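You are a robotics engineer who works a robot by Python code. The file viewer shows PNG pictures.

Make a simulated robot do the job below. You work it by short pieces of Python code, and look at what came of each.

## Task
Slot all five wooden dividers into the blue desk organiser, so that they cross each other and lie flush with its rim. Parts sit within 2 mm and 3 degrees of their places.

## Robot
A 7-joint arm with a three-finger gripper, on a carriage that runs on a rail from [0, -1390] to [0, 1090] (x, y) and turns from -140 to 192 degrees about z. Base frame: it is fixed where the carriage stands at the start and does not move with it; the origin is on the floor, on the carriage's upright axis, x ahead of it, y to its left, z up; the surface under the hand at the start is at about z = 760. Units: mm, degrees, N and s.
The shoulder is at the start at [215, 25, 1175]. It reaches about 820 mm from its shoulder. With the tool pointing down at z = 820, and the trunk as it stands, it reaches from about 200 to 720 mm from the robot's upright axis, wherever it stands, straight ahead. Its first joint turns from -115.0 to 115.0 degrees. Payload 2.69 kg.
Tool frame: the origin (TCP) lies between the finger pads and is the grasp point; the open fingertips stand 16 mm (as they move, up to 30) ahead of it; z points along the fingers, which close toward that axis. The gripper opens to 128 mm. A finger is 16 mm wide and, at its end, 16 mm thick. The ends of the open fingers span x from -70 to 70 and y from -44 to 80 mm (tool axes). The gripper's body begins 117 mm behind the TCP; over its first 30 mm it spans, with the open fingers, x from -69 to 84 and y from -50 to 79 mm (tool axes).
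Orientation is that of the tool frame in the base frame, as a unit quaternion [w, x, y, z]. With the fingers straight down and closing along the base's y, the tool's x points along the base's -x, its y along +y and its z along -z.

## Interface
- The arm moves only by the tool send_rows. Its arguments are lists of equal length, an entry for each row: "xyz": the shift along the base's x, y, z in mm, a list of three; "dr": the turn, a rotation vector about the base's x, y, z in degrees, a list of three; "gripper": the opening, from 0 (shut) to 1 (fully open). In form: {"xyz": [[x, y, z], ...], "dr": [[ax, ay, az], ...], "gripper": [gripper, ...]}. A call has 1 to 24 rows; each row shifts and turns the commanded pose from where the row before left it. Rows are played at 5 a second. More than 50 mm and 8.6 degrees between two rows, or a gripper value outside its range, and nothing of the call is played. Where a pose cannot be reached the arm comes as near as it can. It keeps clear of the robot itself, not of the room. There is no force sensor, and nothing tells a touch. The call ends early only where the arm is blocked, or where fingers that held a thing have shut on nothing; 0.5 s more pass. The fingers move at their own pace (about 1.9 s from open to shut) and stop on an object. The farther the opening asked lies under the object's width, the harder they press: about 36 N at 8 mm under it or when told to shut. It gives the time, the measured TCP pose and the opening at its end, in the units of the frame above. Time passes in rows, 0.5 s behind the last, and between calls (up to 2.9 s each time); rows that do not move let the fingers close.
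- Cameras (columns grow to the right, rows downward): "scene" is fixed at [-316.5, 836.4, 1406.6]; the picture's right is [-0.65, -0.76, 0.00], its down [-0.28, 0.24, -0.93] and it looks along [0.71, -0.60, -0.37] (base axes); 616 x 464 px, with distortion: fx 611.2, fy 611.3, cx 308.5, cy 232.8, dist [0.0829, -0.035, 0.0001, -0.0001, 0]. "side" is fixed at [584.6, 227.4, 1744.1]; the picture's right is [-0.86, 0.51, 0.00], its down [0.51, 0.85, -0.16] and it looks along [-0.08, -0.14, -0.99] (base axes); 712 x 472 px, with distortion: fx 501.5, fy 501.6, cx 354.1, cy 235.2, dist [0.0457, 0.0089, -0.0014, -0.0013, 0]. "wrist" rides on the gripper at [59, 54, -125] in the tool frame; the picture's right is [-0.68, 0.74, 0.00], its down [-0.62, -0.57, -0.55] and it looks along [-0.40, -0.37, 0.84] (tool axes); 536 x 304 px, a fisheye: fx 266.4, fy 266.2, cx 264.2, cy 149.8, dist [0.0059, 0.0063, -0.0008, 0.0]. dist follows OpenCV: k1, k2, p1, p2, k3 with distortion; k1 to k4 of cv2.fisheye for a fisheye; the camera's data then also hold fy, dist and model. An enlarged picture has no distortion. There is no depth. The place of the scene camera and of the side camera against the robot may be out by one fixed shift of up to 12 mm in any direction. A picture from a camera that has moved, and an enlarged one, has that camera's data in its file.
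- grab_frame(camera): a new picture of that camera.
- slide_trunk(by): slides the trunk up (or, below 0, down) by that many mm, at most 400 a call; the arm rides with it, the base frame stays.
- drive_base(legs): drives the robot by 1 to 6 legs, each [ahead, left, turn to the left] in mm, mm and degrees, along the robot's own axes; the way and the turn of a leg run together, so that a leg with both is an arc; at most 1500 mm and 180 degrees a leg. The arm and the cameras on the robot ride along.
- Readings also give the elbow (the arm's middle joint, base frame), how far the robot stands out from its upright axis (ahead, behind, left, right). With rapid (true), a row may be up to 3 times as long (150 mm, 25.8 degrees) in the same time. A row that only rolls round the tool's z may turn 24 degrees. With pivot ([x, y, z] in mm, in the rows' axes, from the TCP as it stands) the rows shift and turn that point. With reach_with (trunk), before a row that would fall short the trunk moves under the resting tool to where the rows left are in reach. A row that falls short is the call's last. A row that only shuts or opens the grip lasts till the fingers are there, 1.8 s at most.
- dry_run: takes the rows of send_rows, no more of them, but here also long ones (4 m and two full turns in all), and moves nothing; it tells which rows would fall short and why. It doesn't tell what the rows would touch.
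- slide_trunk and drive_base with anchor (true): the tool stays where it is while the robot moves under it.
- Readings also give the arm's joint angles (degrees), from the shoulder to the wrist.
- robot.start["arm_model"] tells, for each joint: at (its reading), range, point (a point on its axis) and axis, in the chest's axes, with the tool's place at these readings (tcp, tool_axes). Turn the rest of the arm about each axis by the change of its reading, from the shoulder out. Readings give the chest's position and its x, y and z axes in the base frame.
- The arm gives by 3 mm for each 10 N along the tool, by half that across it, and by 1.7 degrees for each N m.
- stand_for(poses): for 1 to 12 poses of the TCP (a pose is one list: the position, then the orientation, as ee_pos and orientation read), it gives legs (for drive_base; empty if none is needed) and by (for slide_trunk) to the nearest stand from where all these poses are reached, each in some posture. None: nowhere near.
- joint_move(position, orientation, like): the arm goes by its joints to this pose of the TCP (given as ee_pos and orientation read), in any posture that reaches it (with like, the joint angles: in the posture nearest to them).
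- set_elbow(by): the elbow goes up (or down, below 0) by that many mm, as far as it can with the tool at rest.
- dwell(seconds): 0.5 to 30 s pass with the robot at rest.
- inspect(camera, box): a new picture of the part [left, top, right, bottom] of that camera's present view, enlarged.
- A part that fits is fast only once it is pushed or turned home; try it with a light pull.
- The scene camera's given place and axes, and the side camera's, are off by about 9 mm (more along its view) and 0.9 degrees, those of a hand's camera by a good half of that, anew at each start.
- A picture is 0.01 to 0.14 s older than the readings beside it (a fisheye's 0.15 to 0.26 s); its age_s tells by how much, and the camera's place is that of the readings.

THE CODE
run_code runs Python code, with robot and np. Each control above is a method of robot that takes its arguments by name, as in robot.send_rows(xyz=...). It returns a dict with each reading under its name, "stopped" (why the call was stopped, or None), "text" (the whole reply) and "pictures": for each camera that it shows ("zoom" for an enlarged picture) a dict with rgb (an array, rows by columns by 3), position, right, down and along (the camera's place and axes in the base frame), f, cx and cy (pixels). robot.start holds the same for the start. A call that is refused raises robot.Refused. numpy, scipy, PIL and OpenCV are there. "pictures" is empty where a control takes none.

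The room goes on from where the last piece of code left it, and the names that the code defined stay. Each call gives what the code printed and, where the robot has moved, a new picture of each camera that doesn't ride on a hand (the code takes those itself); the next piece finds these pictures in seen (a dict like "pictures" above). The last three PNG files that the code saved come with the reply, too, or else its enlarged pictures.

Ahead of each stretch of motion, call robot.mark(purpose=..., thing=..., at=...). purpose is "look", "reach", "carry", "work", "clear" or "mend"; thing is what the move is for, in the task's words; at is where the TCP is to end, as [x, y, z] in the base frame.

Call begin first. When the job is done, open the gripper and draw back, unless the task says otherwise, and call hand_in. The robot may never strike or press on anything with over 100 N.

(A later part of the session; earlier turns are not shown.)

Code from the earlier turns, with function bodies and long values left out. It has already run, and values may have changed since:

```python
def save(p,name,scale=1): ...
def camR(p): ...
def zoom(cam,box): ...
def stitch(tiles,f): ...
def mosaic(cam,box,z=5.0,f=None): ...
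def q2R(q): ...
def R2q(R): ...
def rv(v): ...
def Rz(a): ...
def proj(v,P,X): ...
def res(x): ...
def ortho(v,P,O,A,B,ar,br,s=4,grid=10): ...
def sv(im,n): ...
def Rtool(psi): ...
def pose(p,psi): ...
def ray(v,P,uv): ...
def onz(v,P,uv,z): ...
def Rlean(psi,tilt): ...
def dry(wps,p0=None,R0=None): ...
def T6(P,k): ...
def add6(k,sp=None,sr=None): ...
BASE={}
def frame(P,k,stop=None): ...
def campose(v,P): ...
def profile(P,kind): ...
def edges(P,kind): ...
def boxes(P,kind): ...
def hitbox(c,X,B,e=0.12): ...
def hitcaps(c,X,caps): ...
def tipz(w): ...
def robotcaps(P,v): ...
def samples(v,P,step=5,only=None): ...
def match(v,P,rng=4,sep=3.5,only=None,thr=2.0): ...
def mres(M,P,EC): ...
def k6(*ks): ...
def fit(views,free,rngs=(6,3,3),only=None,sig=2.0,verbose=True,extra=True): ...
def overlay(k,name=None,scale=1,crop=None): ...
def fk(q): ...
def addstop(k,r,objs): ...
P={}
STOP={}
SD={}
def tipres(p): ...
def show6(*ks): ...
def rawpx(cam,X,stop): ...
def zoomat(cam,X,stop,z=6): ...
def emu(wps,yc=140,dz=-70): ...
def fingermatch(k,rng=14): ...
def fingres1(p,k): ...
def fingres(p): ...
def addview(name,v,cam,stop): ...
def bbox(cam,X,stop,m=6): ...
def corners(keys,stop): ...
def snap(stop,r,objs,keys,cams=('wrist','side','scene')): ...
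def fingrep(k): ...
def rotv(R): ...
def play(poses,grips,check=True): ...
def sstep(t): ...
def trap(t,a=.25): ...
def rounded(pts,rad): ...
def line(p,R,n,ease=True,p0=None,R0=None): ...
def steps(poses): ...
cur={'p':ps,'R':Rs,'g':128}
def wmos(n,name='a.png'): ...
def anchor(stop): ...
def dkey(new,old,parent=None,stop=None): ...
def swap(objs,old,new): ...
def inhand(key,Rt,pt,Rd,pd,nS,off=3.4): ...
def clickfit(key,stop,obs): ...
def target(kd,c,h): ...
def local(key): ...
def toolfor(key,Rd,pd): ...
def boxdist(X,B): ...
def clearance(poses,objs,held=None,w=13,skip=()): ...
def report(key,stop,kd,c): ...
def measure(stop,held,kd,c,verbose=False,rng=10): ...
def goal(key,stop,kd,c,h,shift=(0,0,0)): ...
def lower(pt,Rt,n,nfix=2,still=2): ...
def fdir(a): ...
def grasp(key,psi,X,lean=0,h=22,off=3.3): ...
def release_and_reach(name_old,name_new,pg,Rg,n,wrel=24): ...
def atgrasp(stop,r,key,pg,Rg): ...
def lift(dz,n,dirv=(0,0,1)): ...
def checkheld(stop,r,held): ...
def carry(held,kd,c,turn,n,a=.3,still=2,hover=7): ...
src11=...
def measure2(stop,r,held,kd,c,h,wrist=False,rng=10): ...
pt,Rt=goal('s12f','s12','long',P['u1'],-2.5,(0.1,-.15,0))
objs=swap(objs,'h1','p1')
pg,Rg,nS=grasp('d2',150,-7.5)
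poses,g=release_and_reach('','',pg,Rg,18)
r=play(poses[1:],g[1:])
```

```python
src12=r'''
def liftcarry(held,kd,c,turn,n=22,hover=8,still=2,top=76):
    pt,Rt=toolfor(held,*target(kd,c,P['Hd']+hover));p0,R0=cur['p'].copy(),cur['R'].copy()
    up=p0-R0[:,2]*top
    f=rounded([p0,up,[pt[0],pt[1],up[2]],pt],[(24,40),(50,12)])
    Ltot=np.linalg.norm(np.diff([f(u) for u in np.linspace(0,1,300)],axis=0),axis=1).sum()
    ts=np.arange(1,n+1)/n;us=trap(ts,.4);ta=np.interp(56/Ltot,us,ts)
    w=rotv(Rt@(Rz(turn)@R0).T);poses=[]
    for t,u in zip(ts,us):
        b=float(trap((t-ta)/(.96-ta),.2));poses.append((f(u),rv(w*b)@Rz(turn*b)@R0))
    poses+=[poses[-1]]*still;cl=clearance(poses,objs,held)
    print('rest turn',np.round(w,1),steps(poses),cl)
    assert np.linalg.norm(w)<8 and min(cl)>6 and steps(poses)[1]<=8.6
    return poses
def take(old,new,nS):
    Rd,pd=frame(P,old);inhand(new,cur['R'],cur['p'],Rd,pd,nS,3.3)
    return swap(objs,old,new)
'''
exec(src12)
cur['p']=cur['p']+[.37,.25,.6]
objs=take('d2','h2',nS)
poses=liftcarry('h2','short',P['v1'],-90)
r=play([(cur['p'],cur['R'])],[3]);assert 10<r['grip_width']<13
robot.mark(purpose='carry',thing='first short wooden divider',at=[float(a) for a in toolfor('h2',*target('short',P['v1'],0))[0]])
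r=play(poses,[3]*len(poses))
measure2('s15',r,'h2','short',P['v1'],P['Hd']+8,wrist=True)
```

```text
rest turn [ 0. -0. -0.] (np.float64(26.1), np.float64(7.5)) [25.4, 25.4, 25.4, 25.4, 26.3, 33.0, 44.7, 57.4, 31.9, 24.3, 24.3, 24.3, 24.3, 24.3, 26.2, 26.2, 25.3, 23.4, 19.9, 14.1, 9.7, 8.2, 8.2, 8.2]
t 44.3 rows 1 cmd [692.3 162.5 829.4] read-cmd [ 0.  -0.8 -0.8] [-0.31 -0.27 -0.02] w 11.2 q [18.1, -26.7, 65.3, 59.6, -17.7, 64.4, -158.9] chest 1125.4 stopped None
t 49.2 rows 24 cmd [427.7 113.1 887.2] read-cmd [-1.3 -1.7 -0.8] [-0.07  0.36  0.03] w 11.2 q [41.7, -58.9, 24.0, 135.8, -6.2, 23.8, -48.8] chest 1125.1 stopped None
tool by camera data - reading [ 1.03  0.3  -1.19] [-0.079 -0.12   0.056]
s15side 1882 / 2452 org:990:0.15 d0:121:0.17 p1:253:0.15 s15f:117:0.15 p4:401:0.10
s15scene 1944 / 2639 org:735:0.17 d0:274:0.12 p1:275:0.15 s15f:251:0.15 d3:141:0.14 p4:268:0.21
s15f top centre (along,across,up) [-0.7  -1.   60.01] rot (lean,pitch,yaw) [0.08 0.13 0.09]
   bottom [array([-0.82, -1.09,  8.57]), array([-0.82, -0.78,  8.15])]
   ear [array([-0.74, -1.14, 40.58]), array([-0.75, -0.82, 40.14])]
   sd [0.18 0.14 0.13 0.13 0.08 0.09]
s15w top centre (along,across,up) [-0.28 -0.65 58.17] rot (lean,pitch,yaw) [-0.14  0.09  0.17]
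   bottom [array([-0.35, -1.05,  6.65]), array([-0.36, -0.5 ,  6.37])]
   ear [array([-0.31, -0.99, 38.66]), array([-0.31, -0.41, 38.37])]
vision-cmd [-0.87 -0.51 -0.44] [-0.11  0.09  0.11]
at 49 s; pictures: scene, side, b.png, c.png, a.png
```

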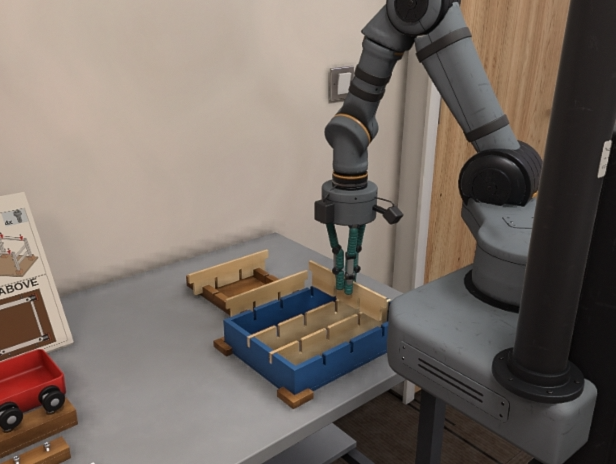

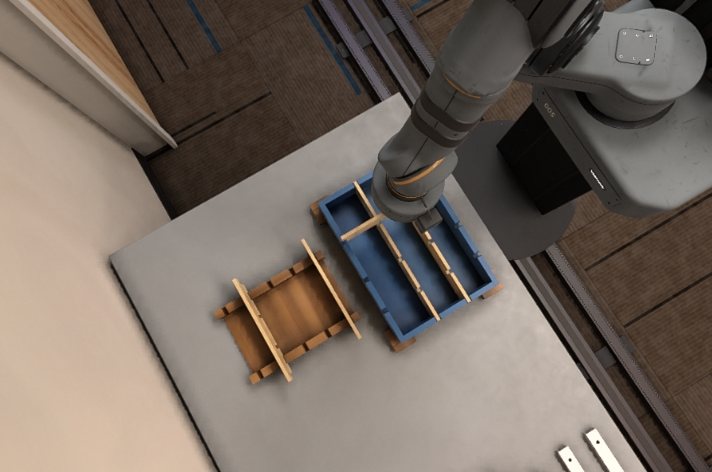

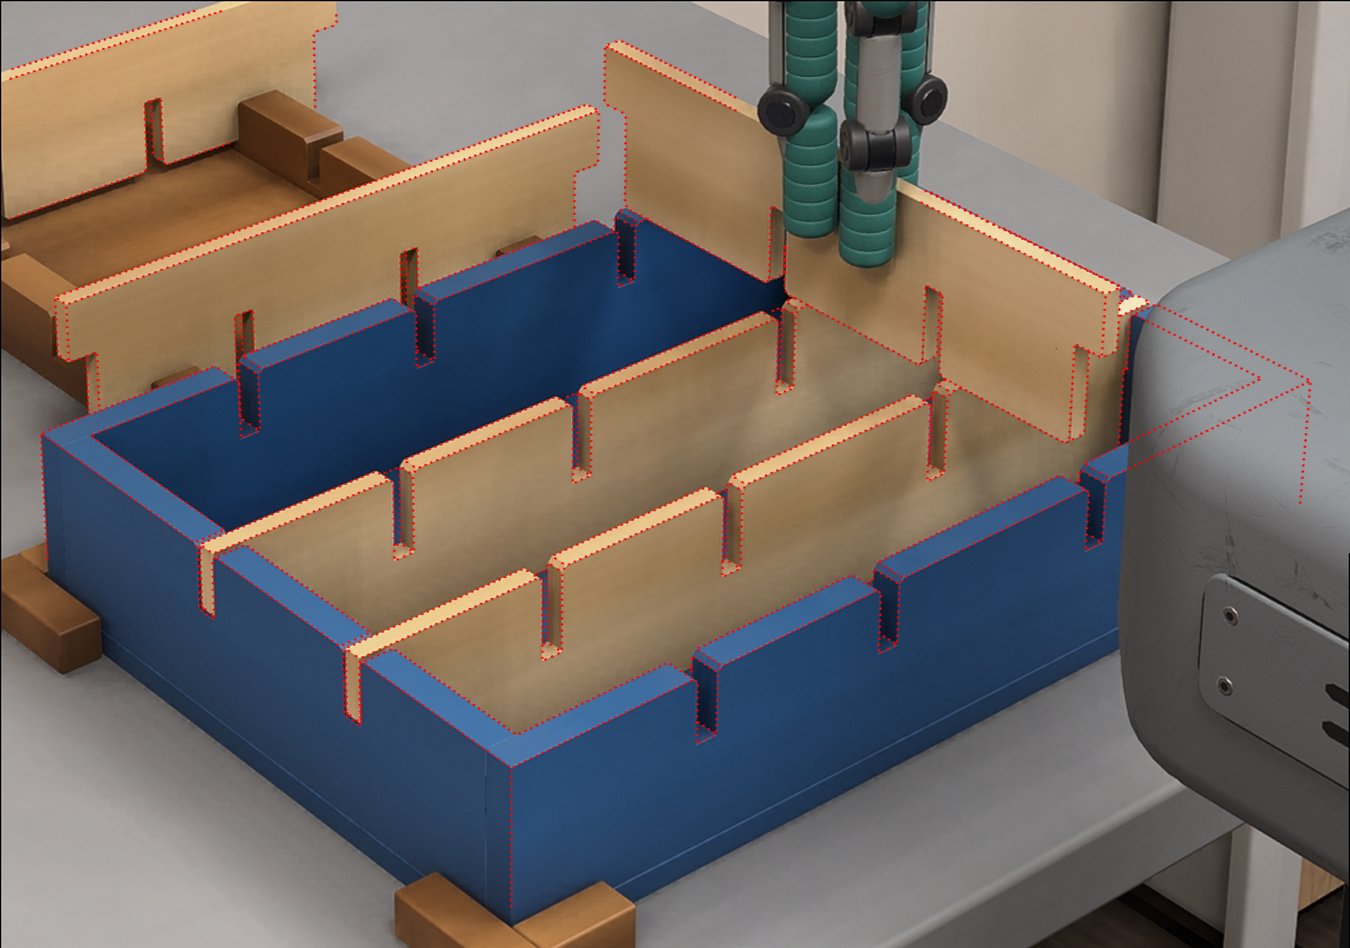

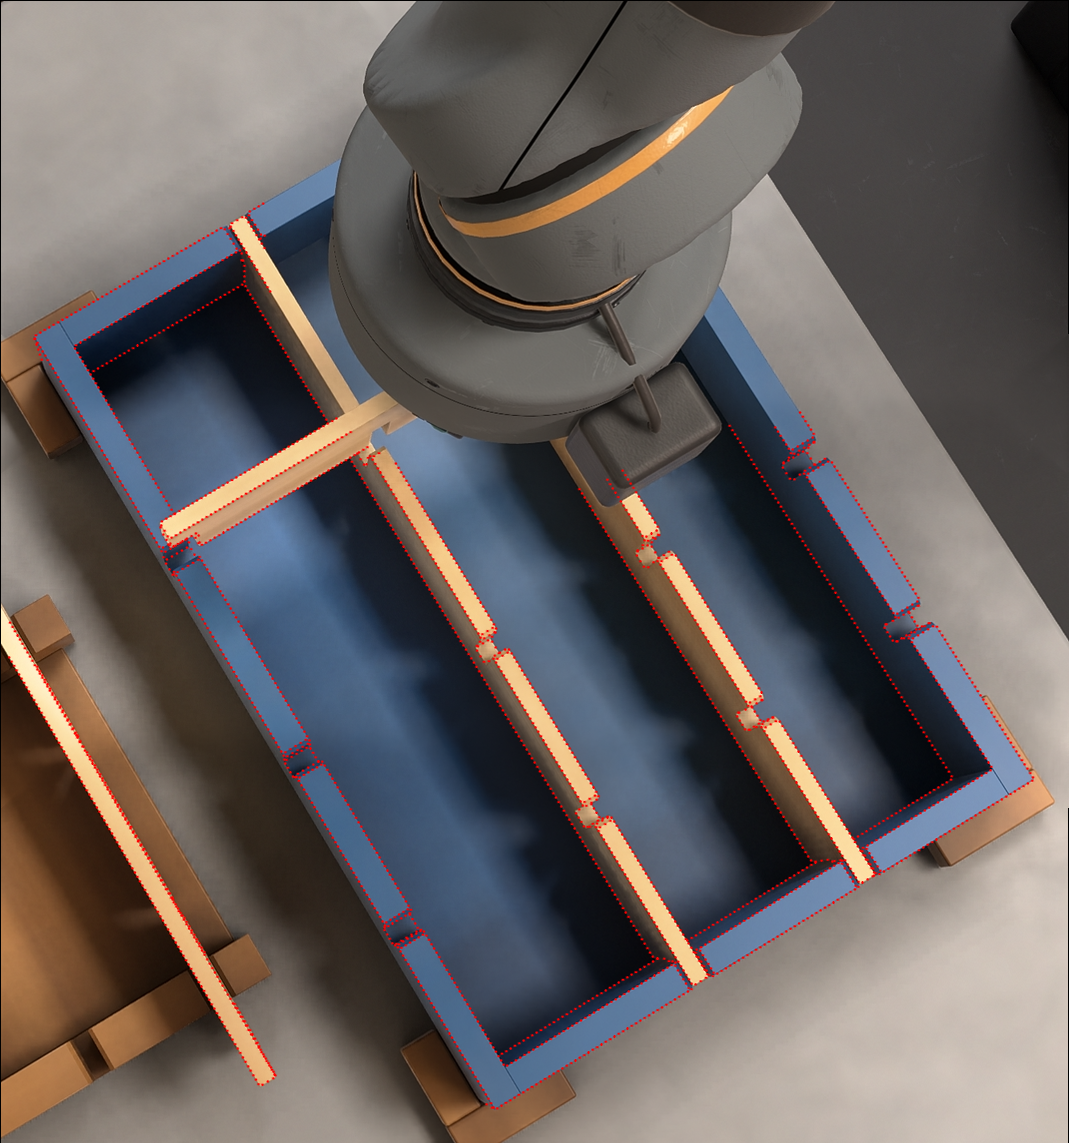

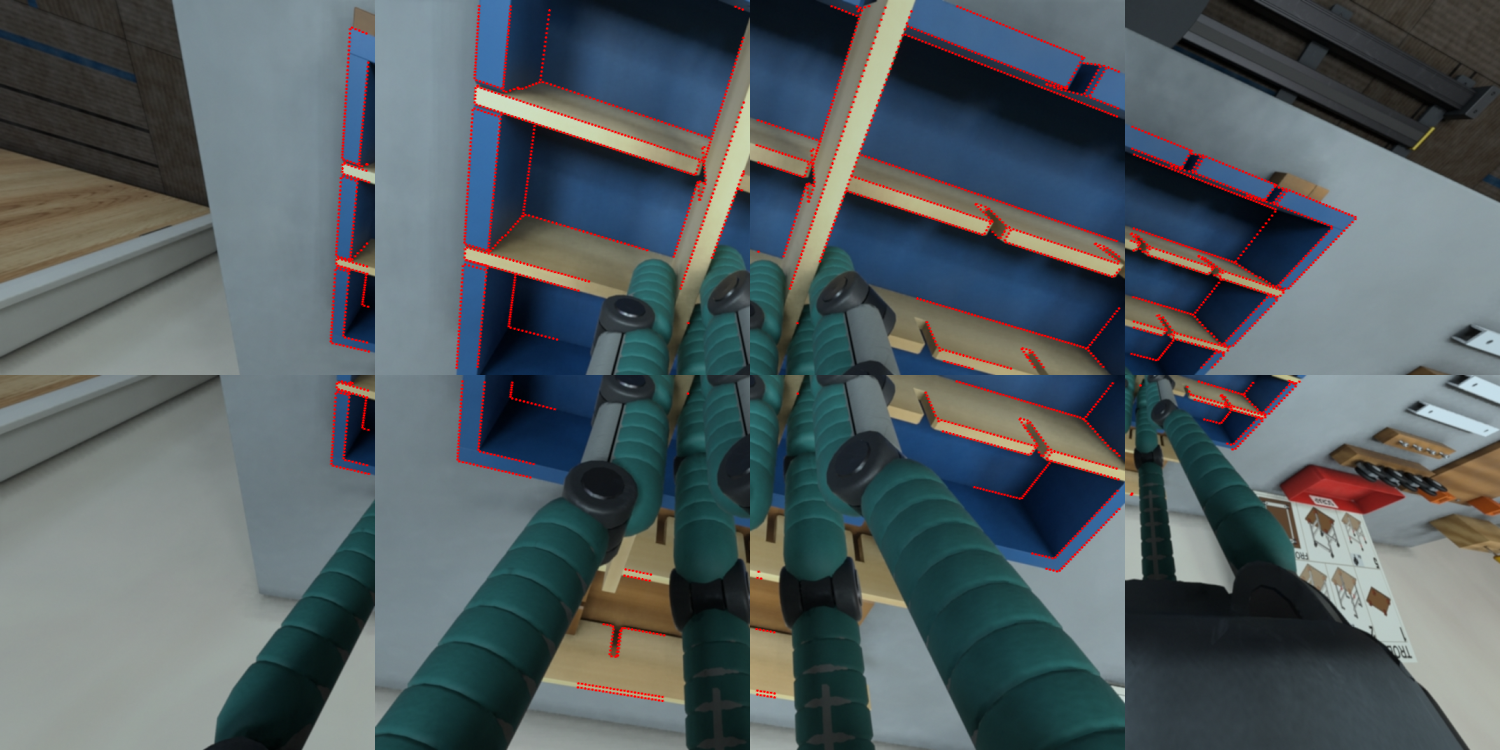

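```python
pt,Rt=goal('s15f','s15','short',P['v1'],29,(-.3,-.4,0))
poses=lower(pt,Rt,6)
r=play(poses,[3]*len(poses))
measure2('s16',r,'h2','short',P['v1'],29,rng=6)
```

```text
t 50.9 rows 8 cmd [428.1 113.8 856.1] read-cmd [-0.1 -1.1 -0.7] [-0.19  0.37  0.27] w 11.2 q [42.1, -59.6, 30.7, 136.0, -4.2, 15.7, -46.4] chest 1125.1 stopped None
s16side 1804 / 2356 org:979:0.15 d0:121:0.17 p1:239:0.15 s16f:113:0.14 p4:352:0.11
s16scene 1833 / 2481 org:767:0.16 d0:270:0.13 p1:285:0.16 s16f:187:0.09 d3:57:0.12 p4:267:0.20
s16f top centre (along,across,up) [ 0.36 -0.21 28.5 ] rot (lean,pitch,yaw) [0.05 0.12 0.12]
   bottom [array([  0.25,  -0.37, -22.95]), array([  0.25,   0.04, -23.35])]
   ear [array([ 0.32, -0.4 ,  9.06]), array([0.31, 0.02, 8.64])]
   sd [0.31 0.18 0.16 0.14 0.11 0.13]
at 51 s; pictures: scene, side, b.png, c.png
```

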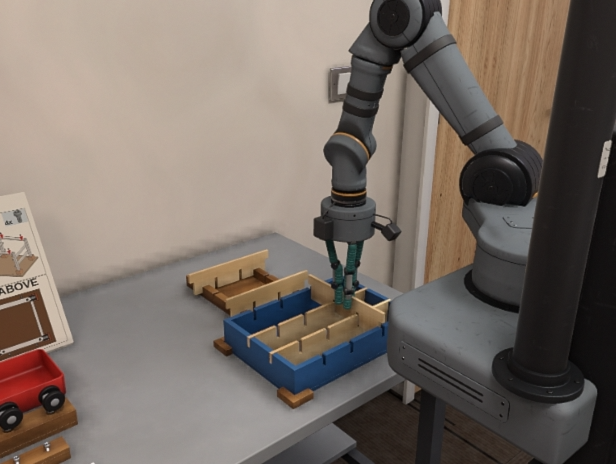

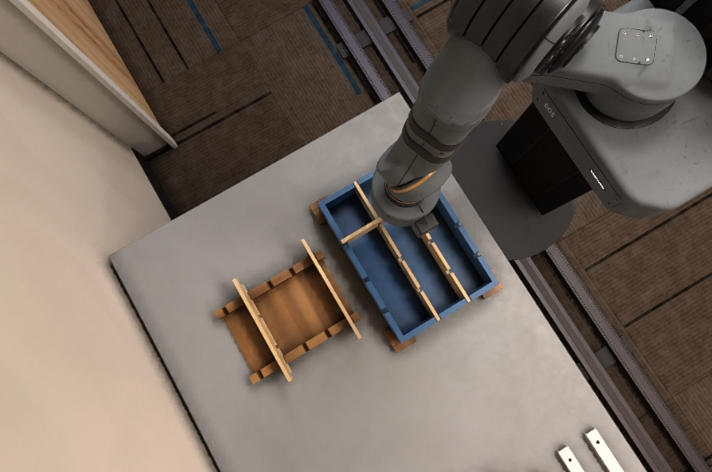

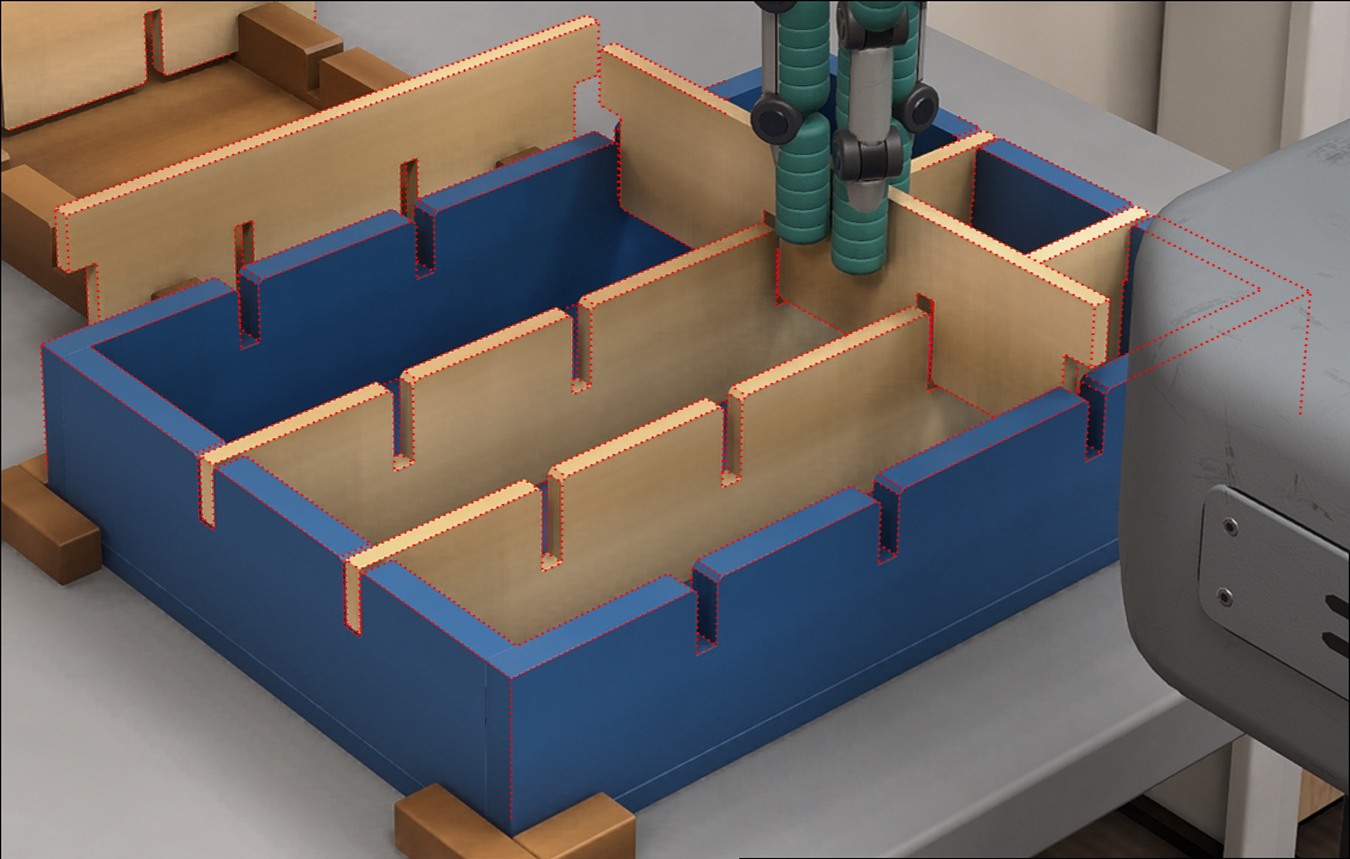

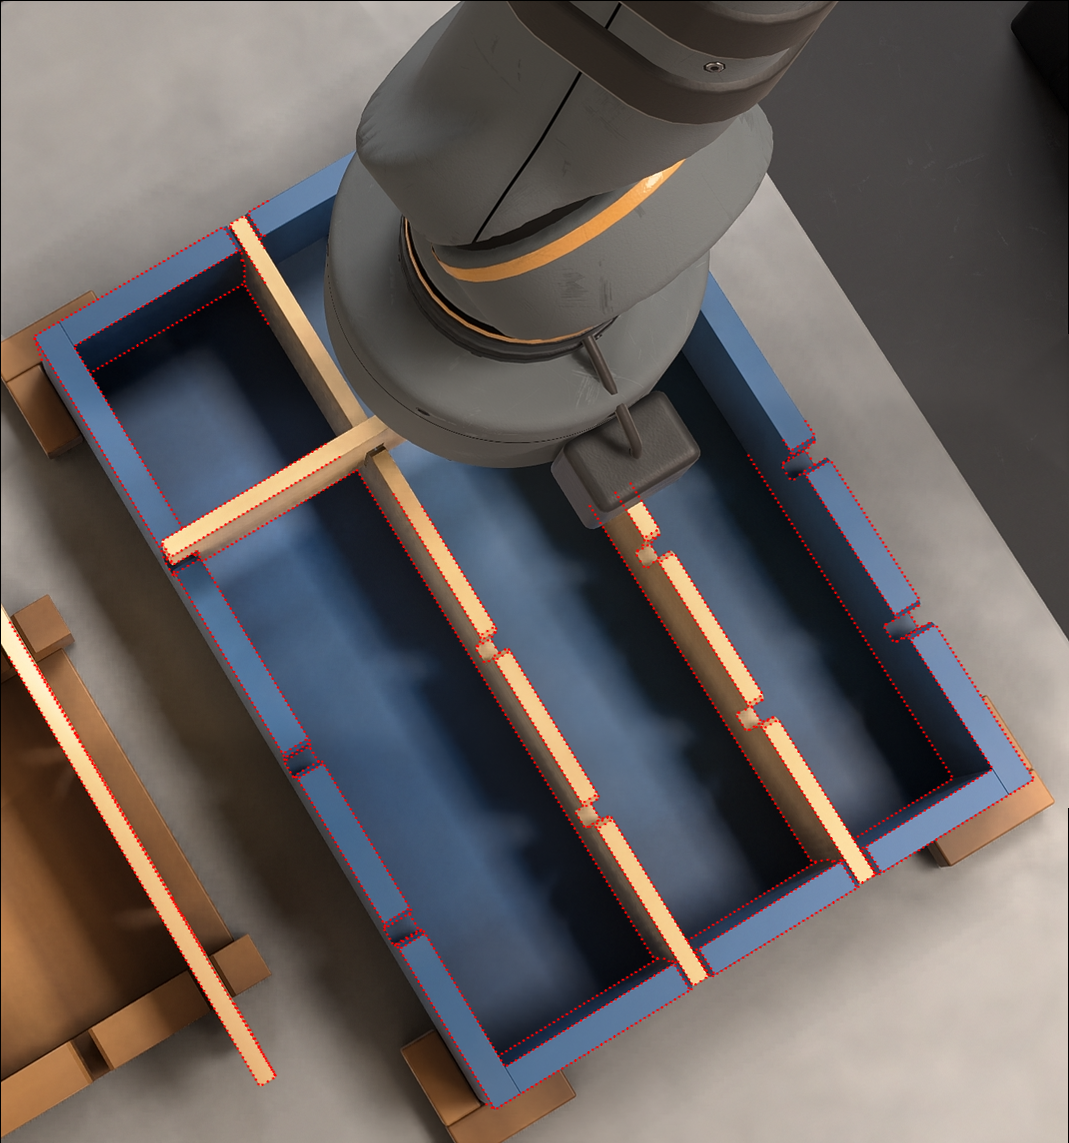

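```python
pt,Rt=goal('s16f','s16','short',P['v1'],-2.5,(.1,-.1,0))
robot.mark(purpose='work',thing='first short wooden divider, pressed into the organiser',at=[float(a) for a in pt])
poses=lower(pt,Rt,8,nfix=1,still=1)
r=play(poses,[3]*len(poses))
measure2('s17',r,'h2','short',P['v1'],0,rng=6)
```

```text
t 52.8 rows 9 cmd [427.8 113.9 825.1] read-cmd [-1.2  0.6  0.4] [-0.14  0.49  0.4 ] w 11.2 q [42.6, -60.3, 37.1, 135.6, -3.0, 8.8, -43.9] chest 1125.3 stopped None
s17side 1779 / 2334 org:984:0.14 d0:121:0.17 p1:234:0.53 s17f:101:0.09 p4:339:0.13
s17scene 1803 / 2402 org:779:0.15 d0:274:0.13 p1:319:0.48 s17f:126:0.05 d3:53:0.09 p4:252:0.23
s17f top centre (along,across,up) [-0.2   0.26 -0.12] rot (lean,pitch,yaw) [ 0.03 -0.03  0.05]
   bottom [array([ -0.18,   0.21, -51.82]), array([ -0.18,   0.37, -51.73])]
   ear [array([ -0.2 ,   0.19, -19.82]), array([ -0.2 ,   0.36, -19.73])]
   sd [0.26 0.16 0.17 0.16 0.11 0.11]
at 53 s; pictures: scene, side, b.png, c.png
```

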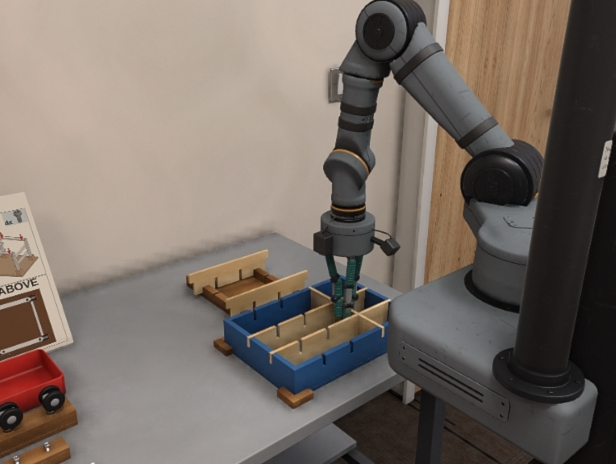

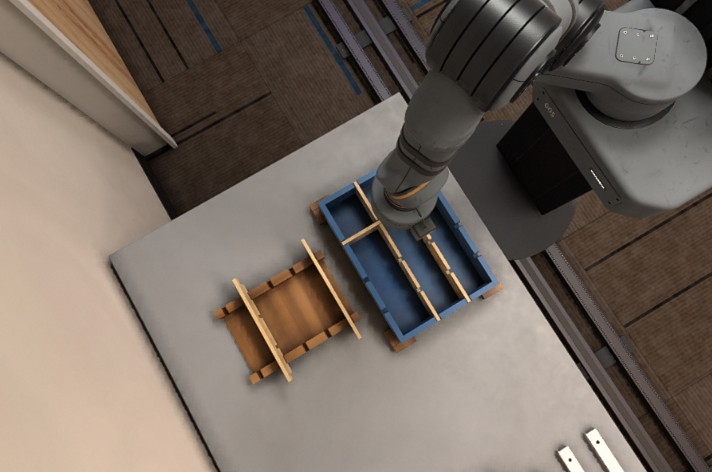

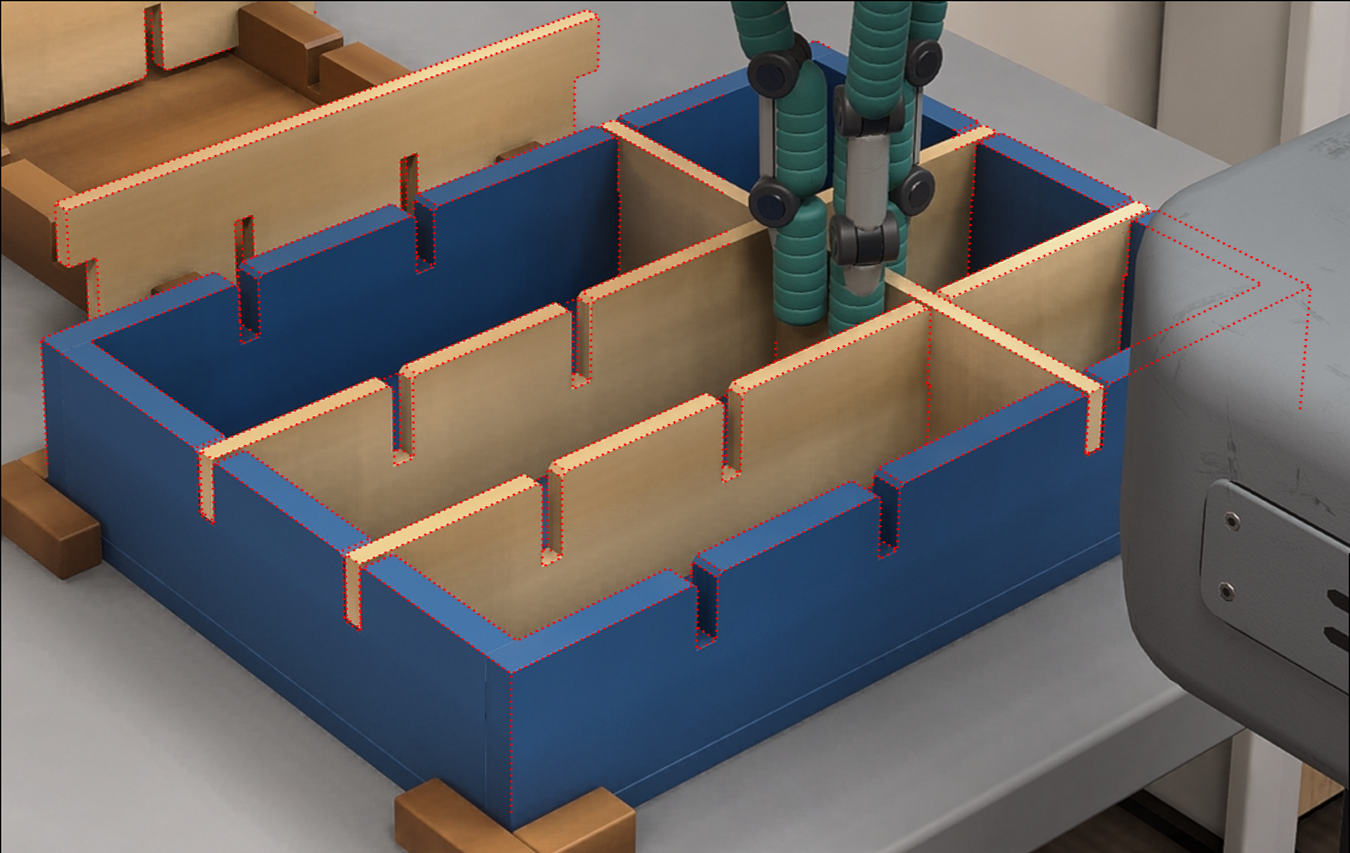

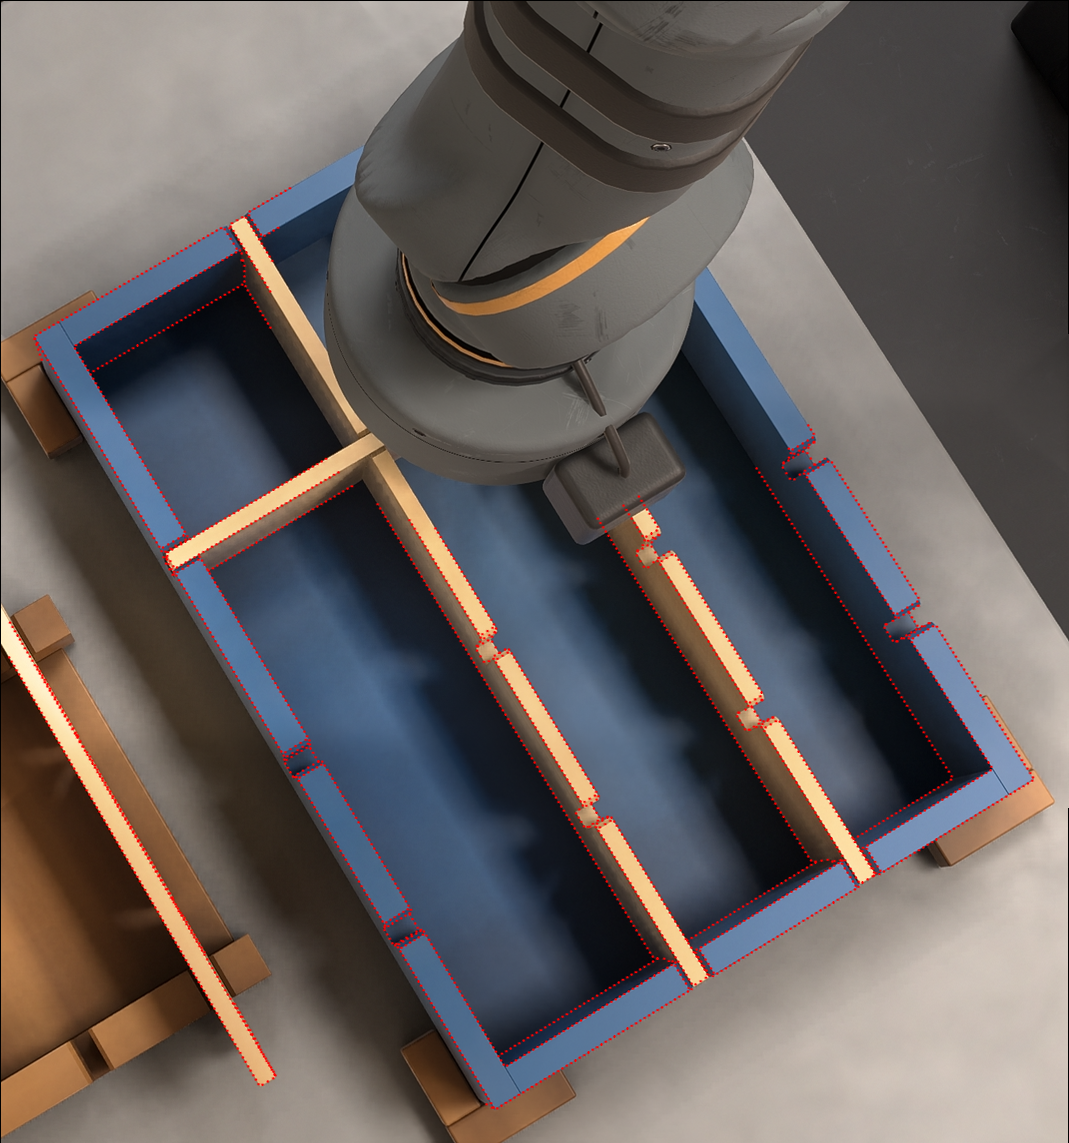

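```python
fit(STOP['s17']['views'],k6('p4','p1'),rngs=(4,3),extra=False,verbose=False);report('p4',None,'long',P['u2']);report('p1',None,'long',P['u1'])
dkey('p2','s17f');objs=swap(objs,'h2','p2')
pg,Rg,nS=grasp('d0',30,-7.5);print(pg,Rg@nS)
poses,g=release_and_reach('','',pg,Rg,15)
assert min(clearance(poses,objs,None,g))>1.5
robot.mark(purpose='clear',thing='first short wooden divider',at=[float(a) for a in cur['p']])
play(poses[:1],g[:1])
robot.mark(purpose='reach',thing='second short wooden divider',at=[float(a) for a in pg])
r=play(poses[1:],g[1:])
atgrasp('s18',r,'d0',pg,Rg)
```

```text
p4 top centre (along,across,up) [ 0.22  0.1  -0.07] rot (lean,pitch,yaw) [-0.07  0.   -0.13]
   bottom [array([  0.22,   0.35, -51.71]), array([  0.21,  -0.27, -51.73])]
   ear [array([  0.22,   0.4 , -19.71]), array([  0.22,  -0.24, -19.73])]
p1 top centre (along,across,up) [ 0.02  0.05 -0.08] rot (lean,pitch,yaw) [-0.08  0.01 -0.09]
   bottom [array([ 1.000e-02,  1.900e-01, -5.171e+01]), array([ 1.000e-02, -2.300e-01, -5.175e+01])]
   ear [array([ 1.000e-02,  2.400e-01, -1.971e+01]), array([ 1.000e-02, -1.900e-01, -1.975e+01])]
[595.75087641 177.25518417 828.83423332] [ 1.00000000e+00 -2.14607521e-16  0.00000000e+00]
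(np.float64(30.6), np.float64(4.2)) [2.6, 2.6, 2.6, 2.6, 3.4, 21.0, 33.9, 37.7, 38.4, 37.9, 33.3, 18.7, 6.5, 6.5, 6.5, 6.5, 6.5]
t 53.6 rows 1 cmd [427.8 113.9 825.1] read-cmd [0.3 1.  0.1] [-0.14  0.49  0.4 ] w 23.9 q [42.6, -60.4, 37.4, 135.6, -3.0, 8.3, -43.6] chest 1125.1 stopped None
t 57.0 rows 16 cmd [595.8 177.3 828.8] read-cmd [-0.2  0.3 -0.5] [0.13 0.39 0.02] w 41.3 q [23.2, -37.3, 50.6, 94.8, -10.2, 40.7, -26.7] chest 1125.2 stopped None
tool by camera data - reading [ 0.59 -1.8  -2.48] [-0.125 -0.054 -0.084]
vision-plan [-0.23 -0.79 -0.16] [-0.04  0.28 -0.08]
s18scene [(0, -1, 0.0), (0, 1, -0.18), (1, 1, 4.79), (2, -1, -0.19), (2, 1, 0.19)]
at 57 s; pictures: scene, side, a.png, b.png
```

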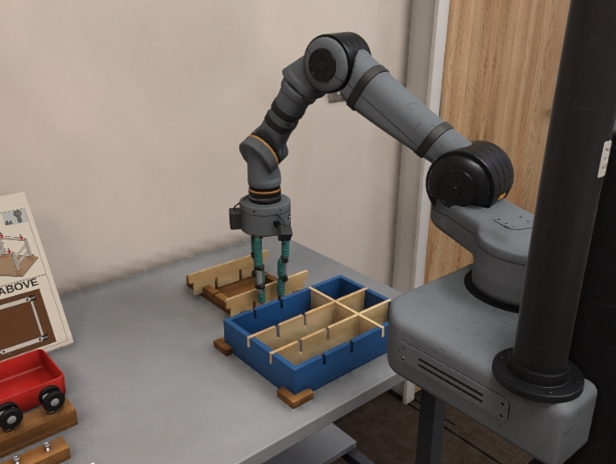

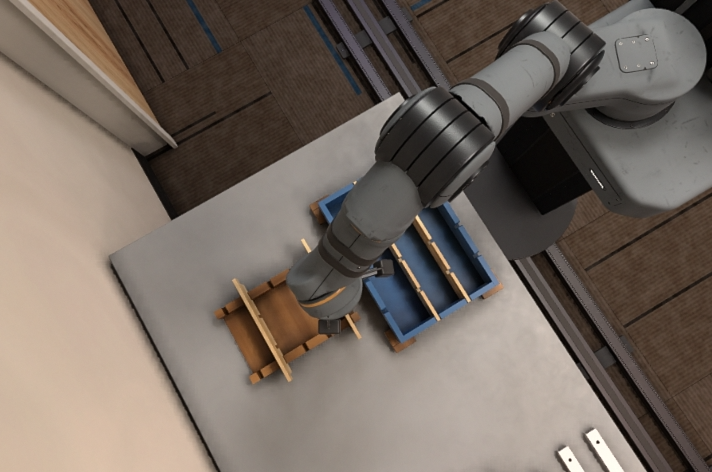

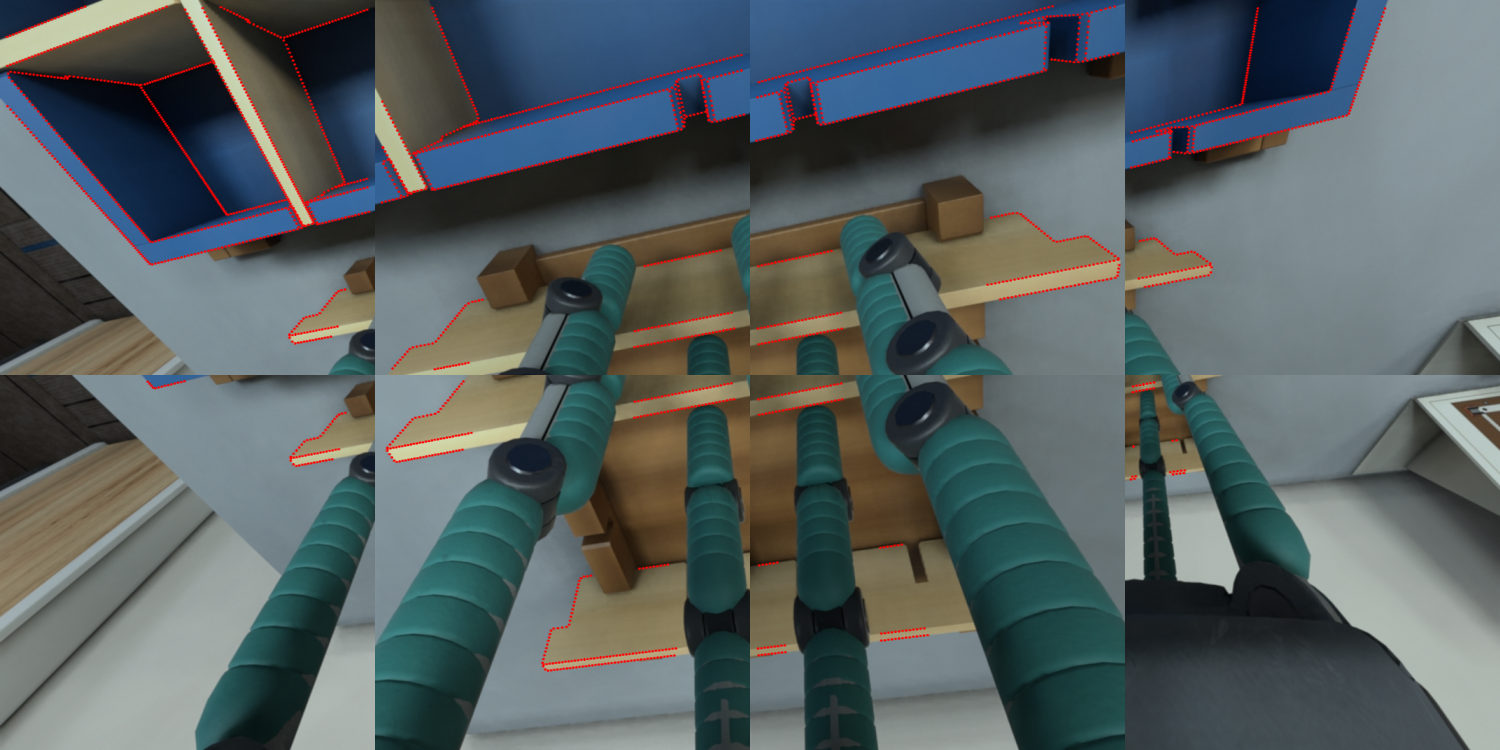

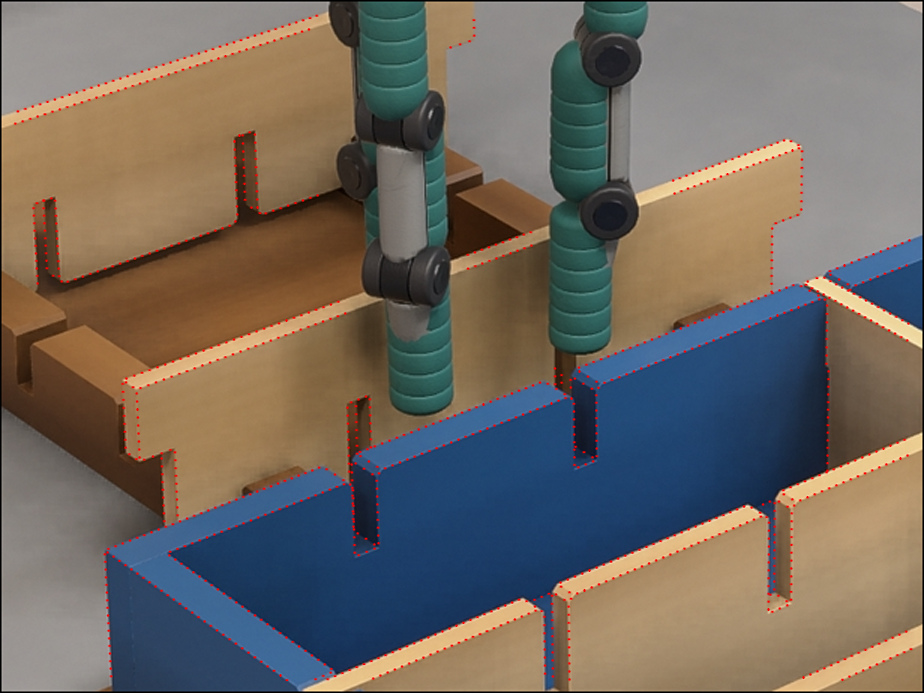

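```python
anchor('s18')
objs=take('d0','h0',nS)
poses=liftcarry('h0','short',P['v2'],90)
r=play([(cur['p'],cur['R'])],[3]);assert 10<r['grip_width']<13
robot.mark(purpose='carry',thing='second short wooden divider',at=[float(a) for a in toolfor('h0',*target('short',P['v2'],0))[0]])
r=play(poses,[3]*len(poses))
measure2('s19',r,'h0','short',P['v2'],P['Hd']+8,wrist=True)
```

```text
vision-cmd [-0.23 -0.79 -0.16] [-0.04  0.28 -0.08]
rest turn [0.3 0.  0.1] (np.float64(18.4), np.float64(8.1)) [40.1, 40.1, 40.1, 40.2, 40.2, 41.4, 45.9, 52.5, 38.0, 26.3, 26.2, 26.2, 26.2, 26.2, 26.0, 25.3, 23.8, 21.4, 17.2, 12.3, 9.3, 8.3, 8.3, 8.3]
t 58.2 rows 1 cmd [595.5 176.5 828.7] read-cmd [-0.   1.2 -0.5] [0.17 0.11 0.1 ] w 11.1 q [23.2, -37.3, 50.6, 94.8, -10.2, 40.6, -26.7] chest 1125.1 stopped None
t 63.1 rows 24 cmd [428.3 186.6 886.4] read-cmd [-1.   0.3 -0.8] [0.11 0.2  0.18] w 11.1 q [36.6, -66.8, 26.3, 131.0, -6.6, 26.5, -97.0] chest 1125.4 stopped None
tool by camera data - reading [ 3.88  0.78 -2.31] [-0.184  0.085  0.08 ]
s19side 1786 / 2151 org:1003:0.17 s19f:105:0.18 p1:155:0.12 p2:141:0.07 p4:382:0.10
s19scene 1708 / 2334 org:727:0.15 s19f:300:0.17 p1:263:0.15 p2:91:0.08 d3:61:0.09 p4:266:0.21
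s19f top centre (along,across,up) [ 0.5   1.1  59.41] rot (lean,pitch,yaw) [-0.36  0.17  0.19]
   bottom [array([0.36, 0.47, 8.04]), array([0.35, 1.08, 7.49])]
   ear [array([ 0.45,  0.65, 40.05]), array([ 0.45,  1.3 , 39.47])]
   sd [0.19 0.13 0.12 0.12 0.09 0.09]
s19w top centre (along,across,up) [ 0.27  0.96 59.41] rot (lean,pitch,yaw) [-0.4   0.13  0.15]
   bottom [array([0.15, 0.36, 7.97]), array([0.15, 0.84, 7.54])]
   ear [array([ 0.22,  0.57, 39.98]), array([ 0.22,  1.08, 39.53])]
vision-cmd [-0.48  0.8  -0.8 ] [0.11 0.14 0.25]
at 63 s; pictures: scene, side, b.png, c.png, a.png
```

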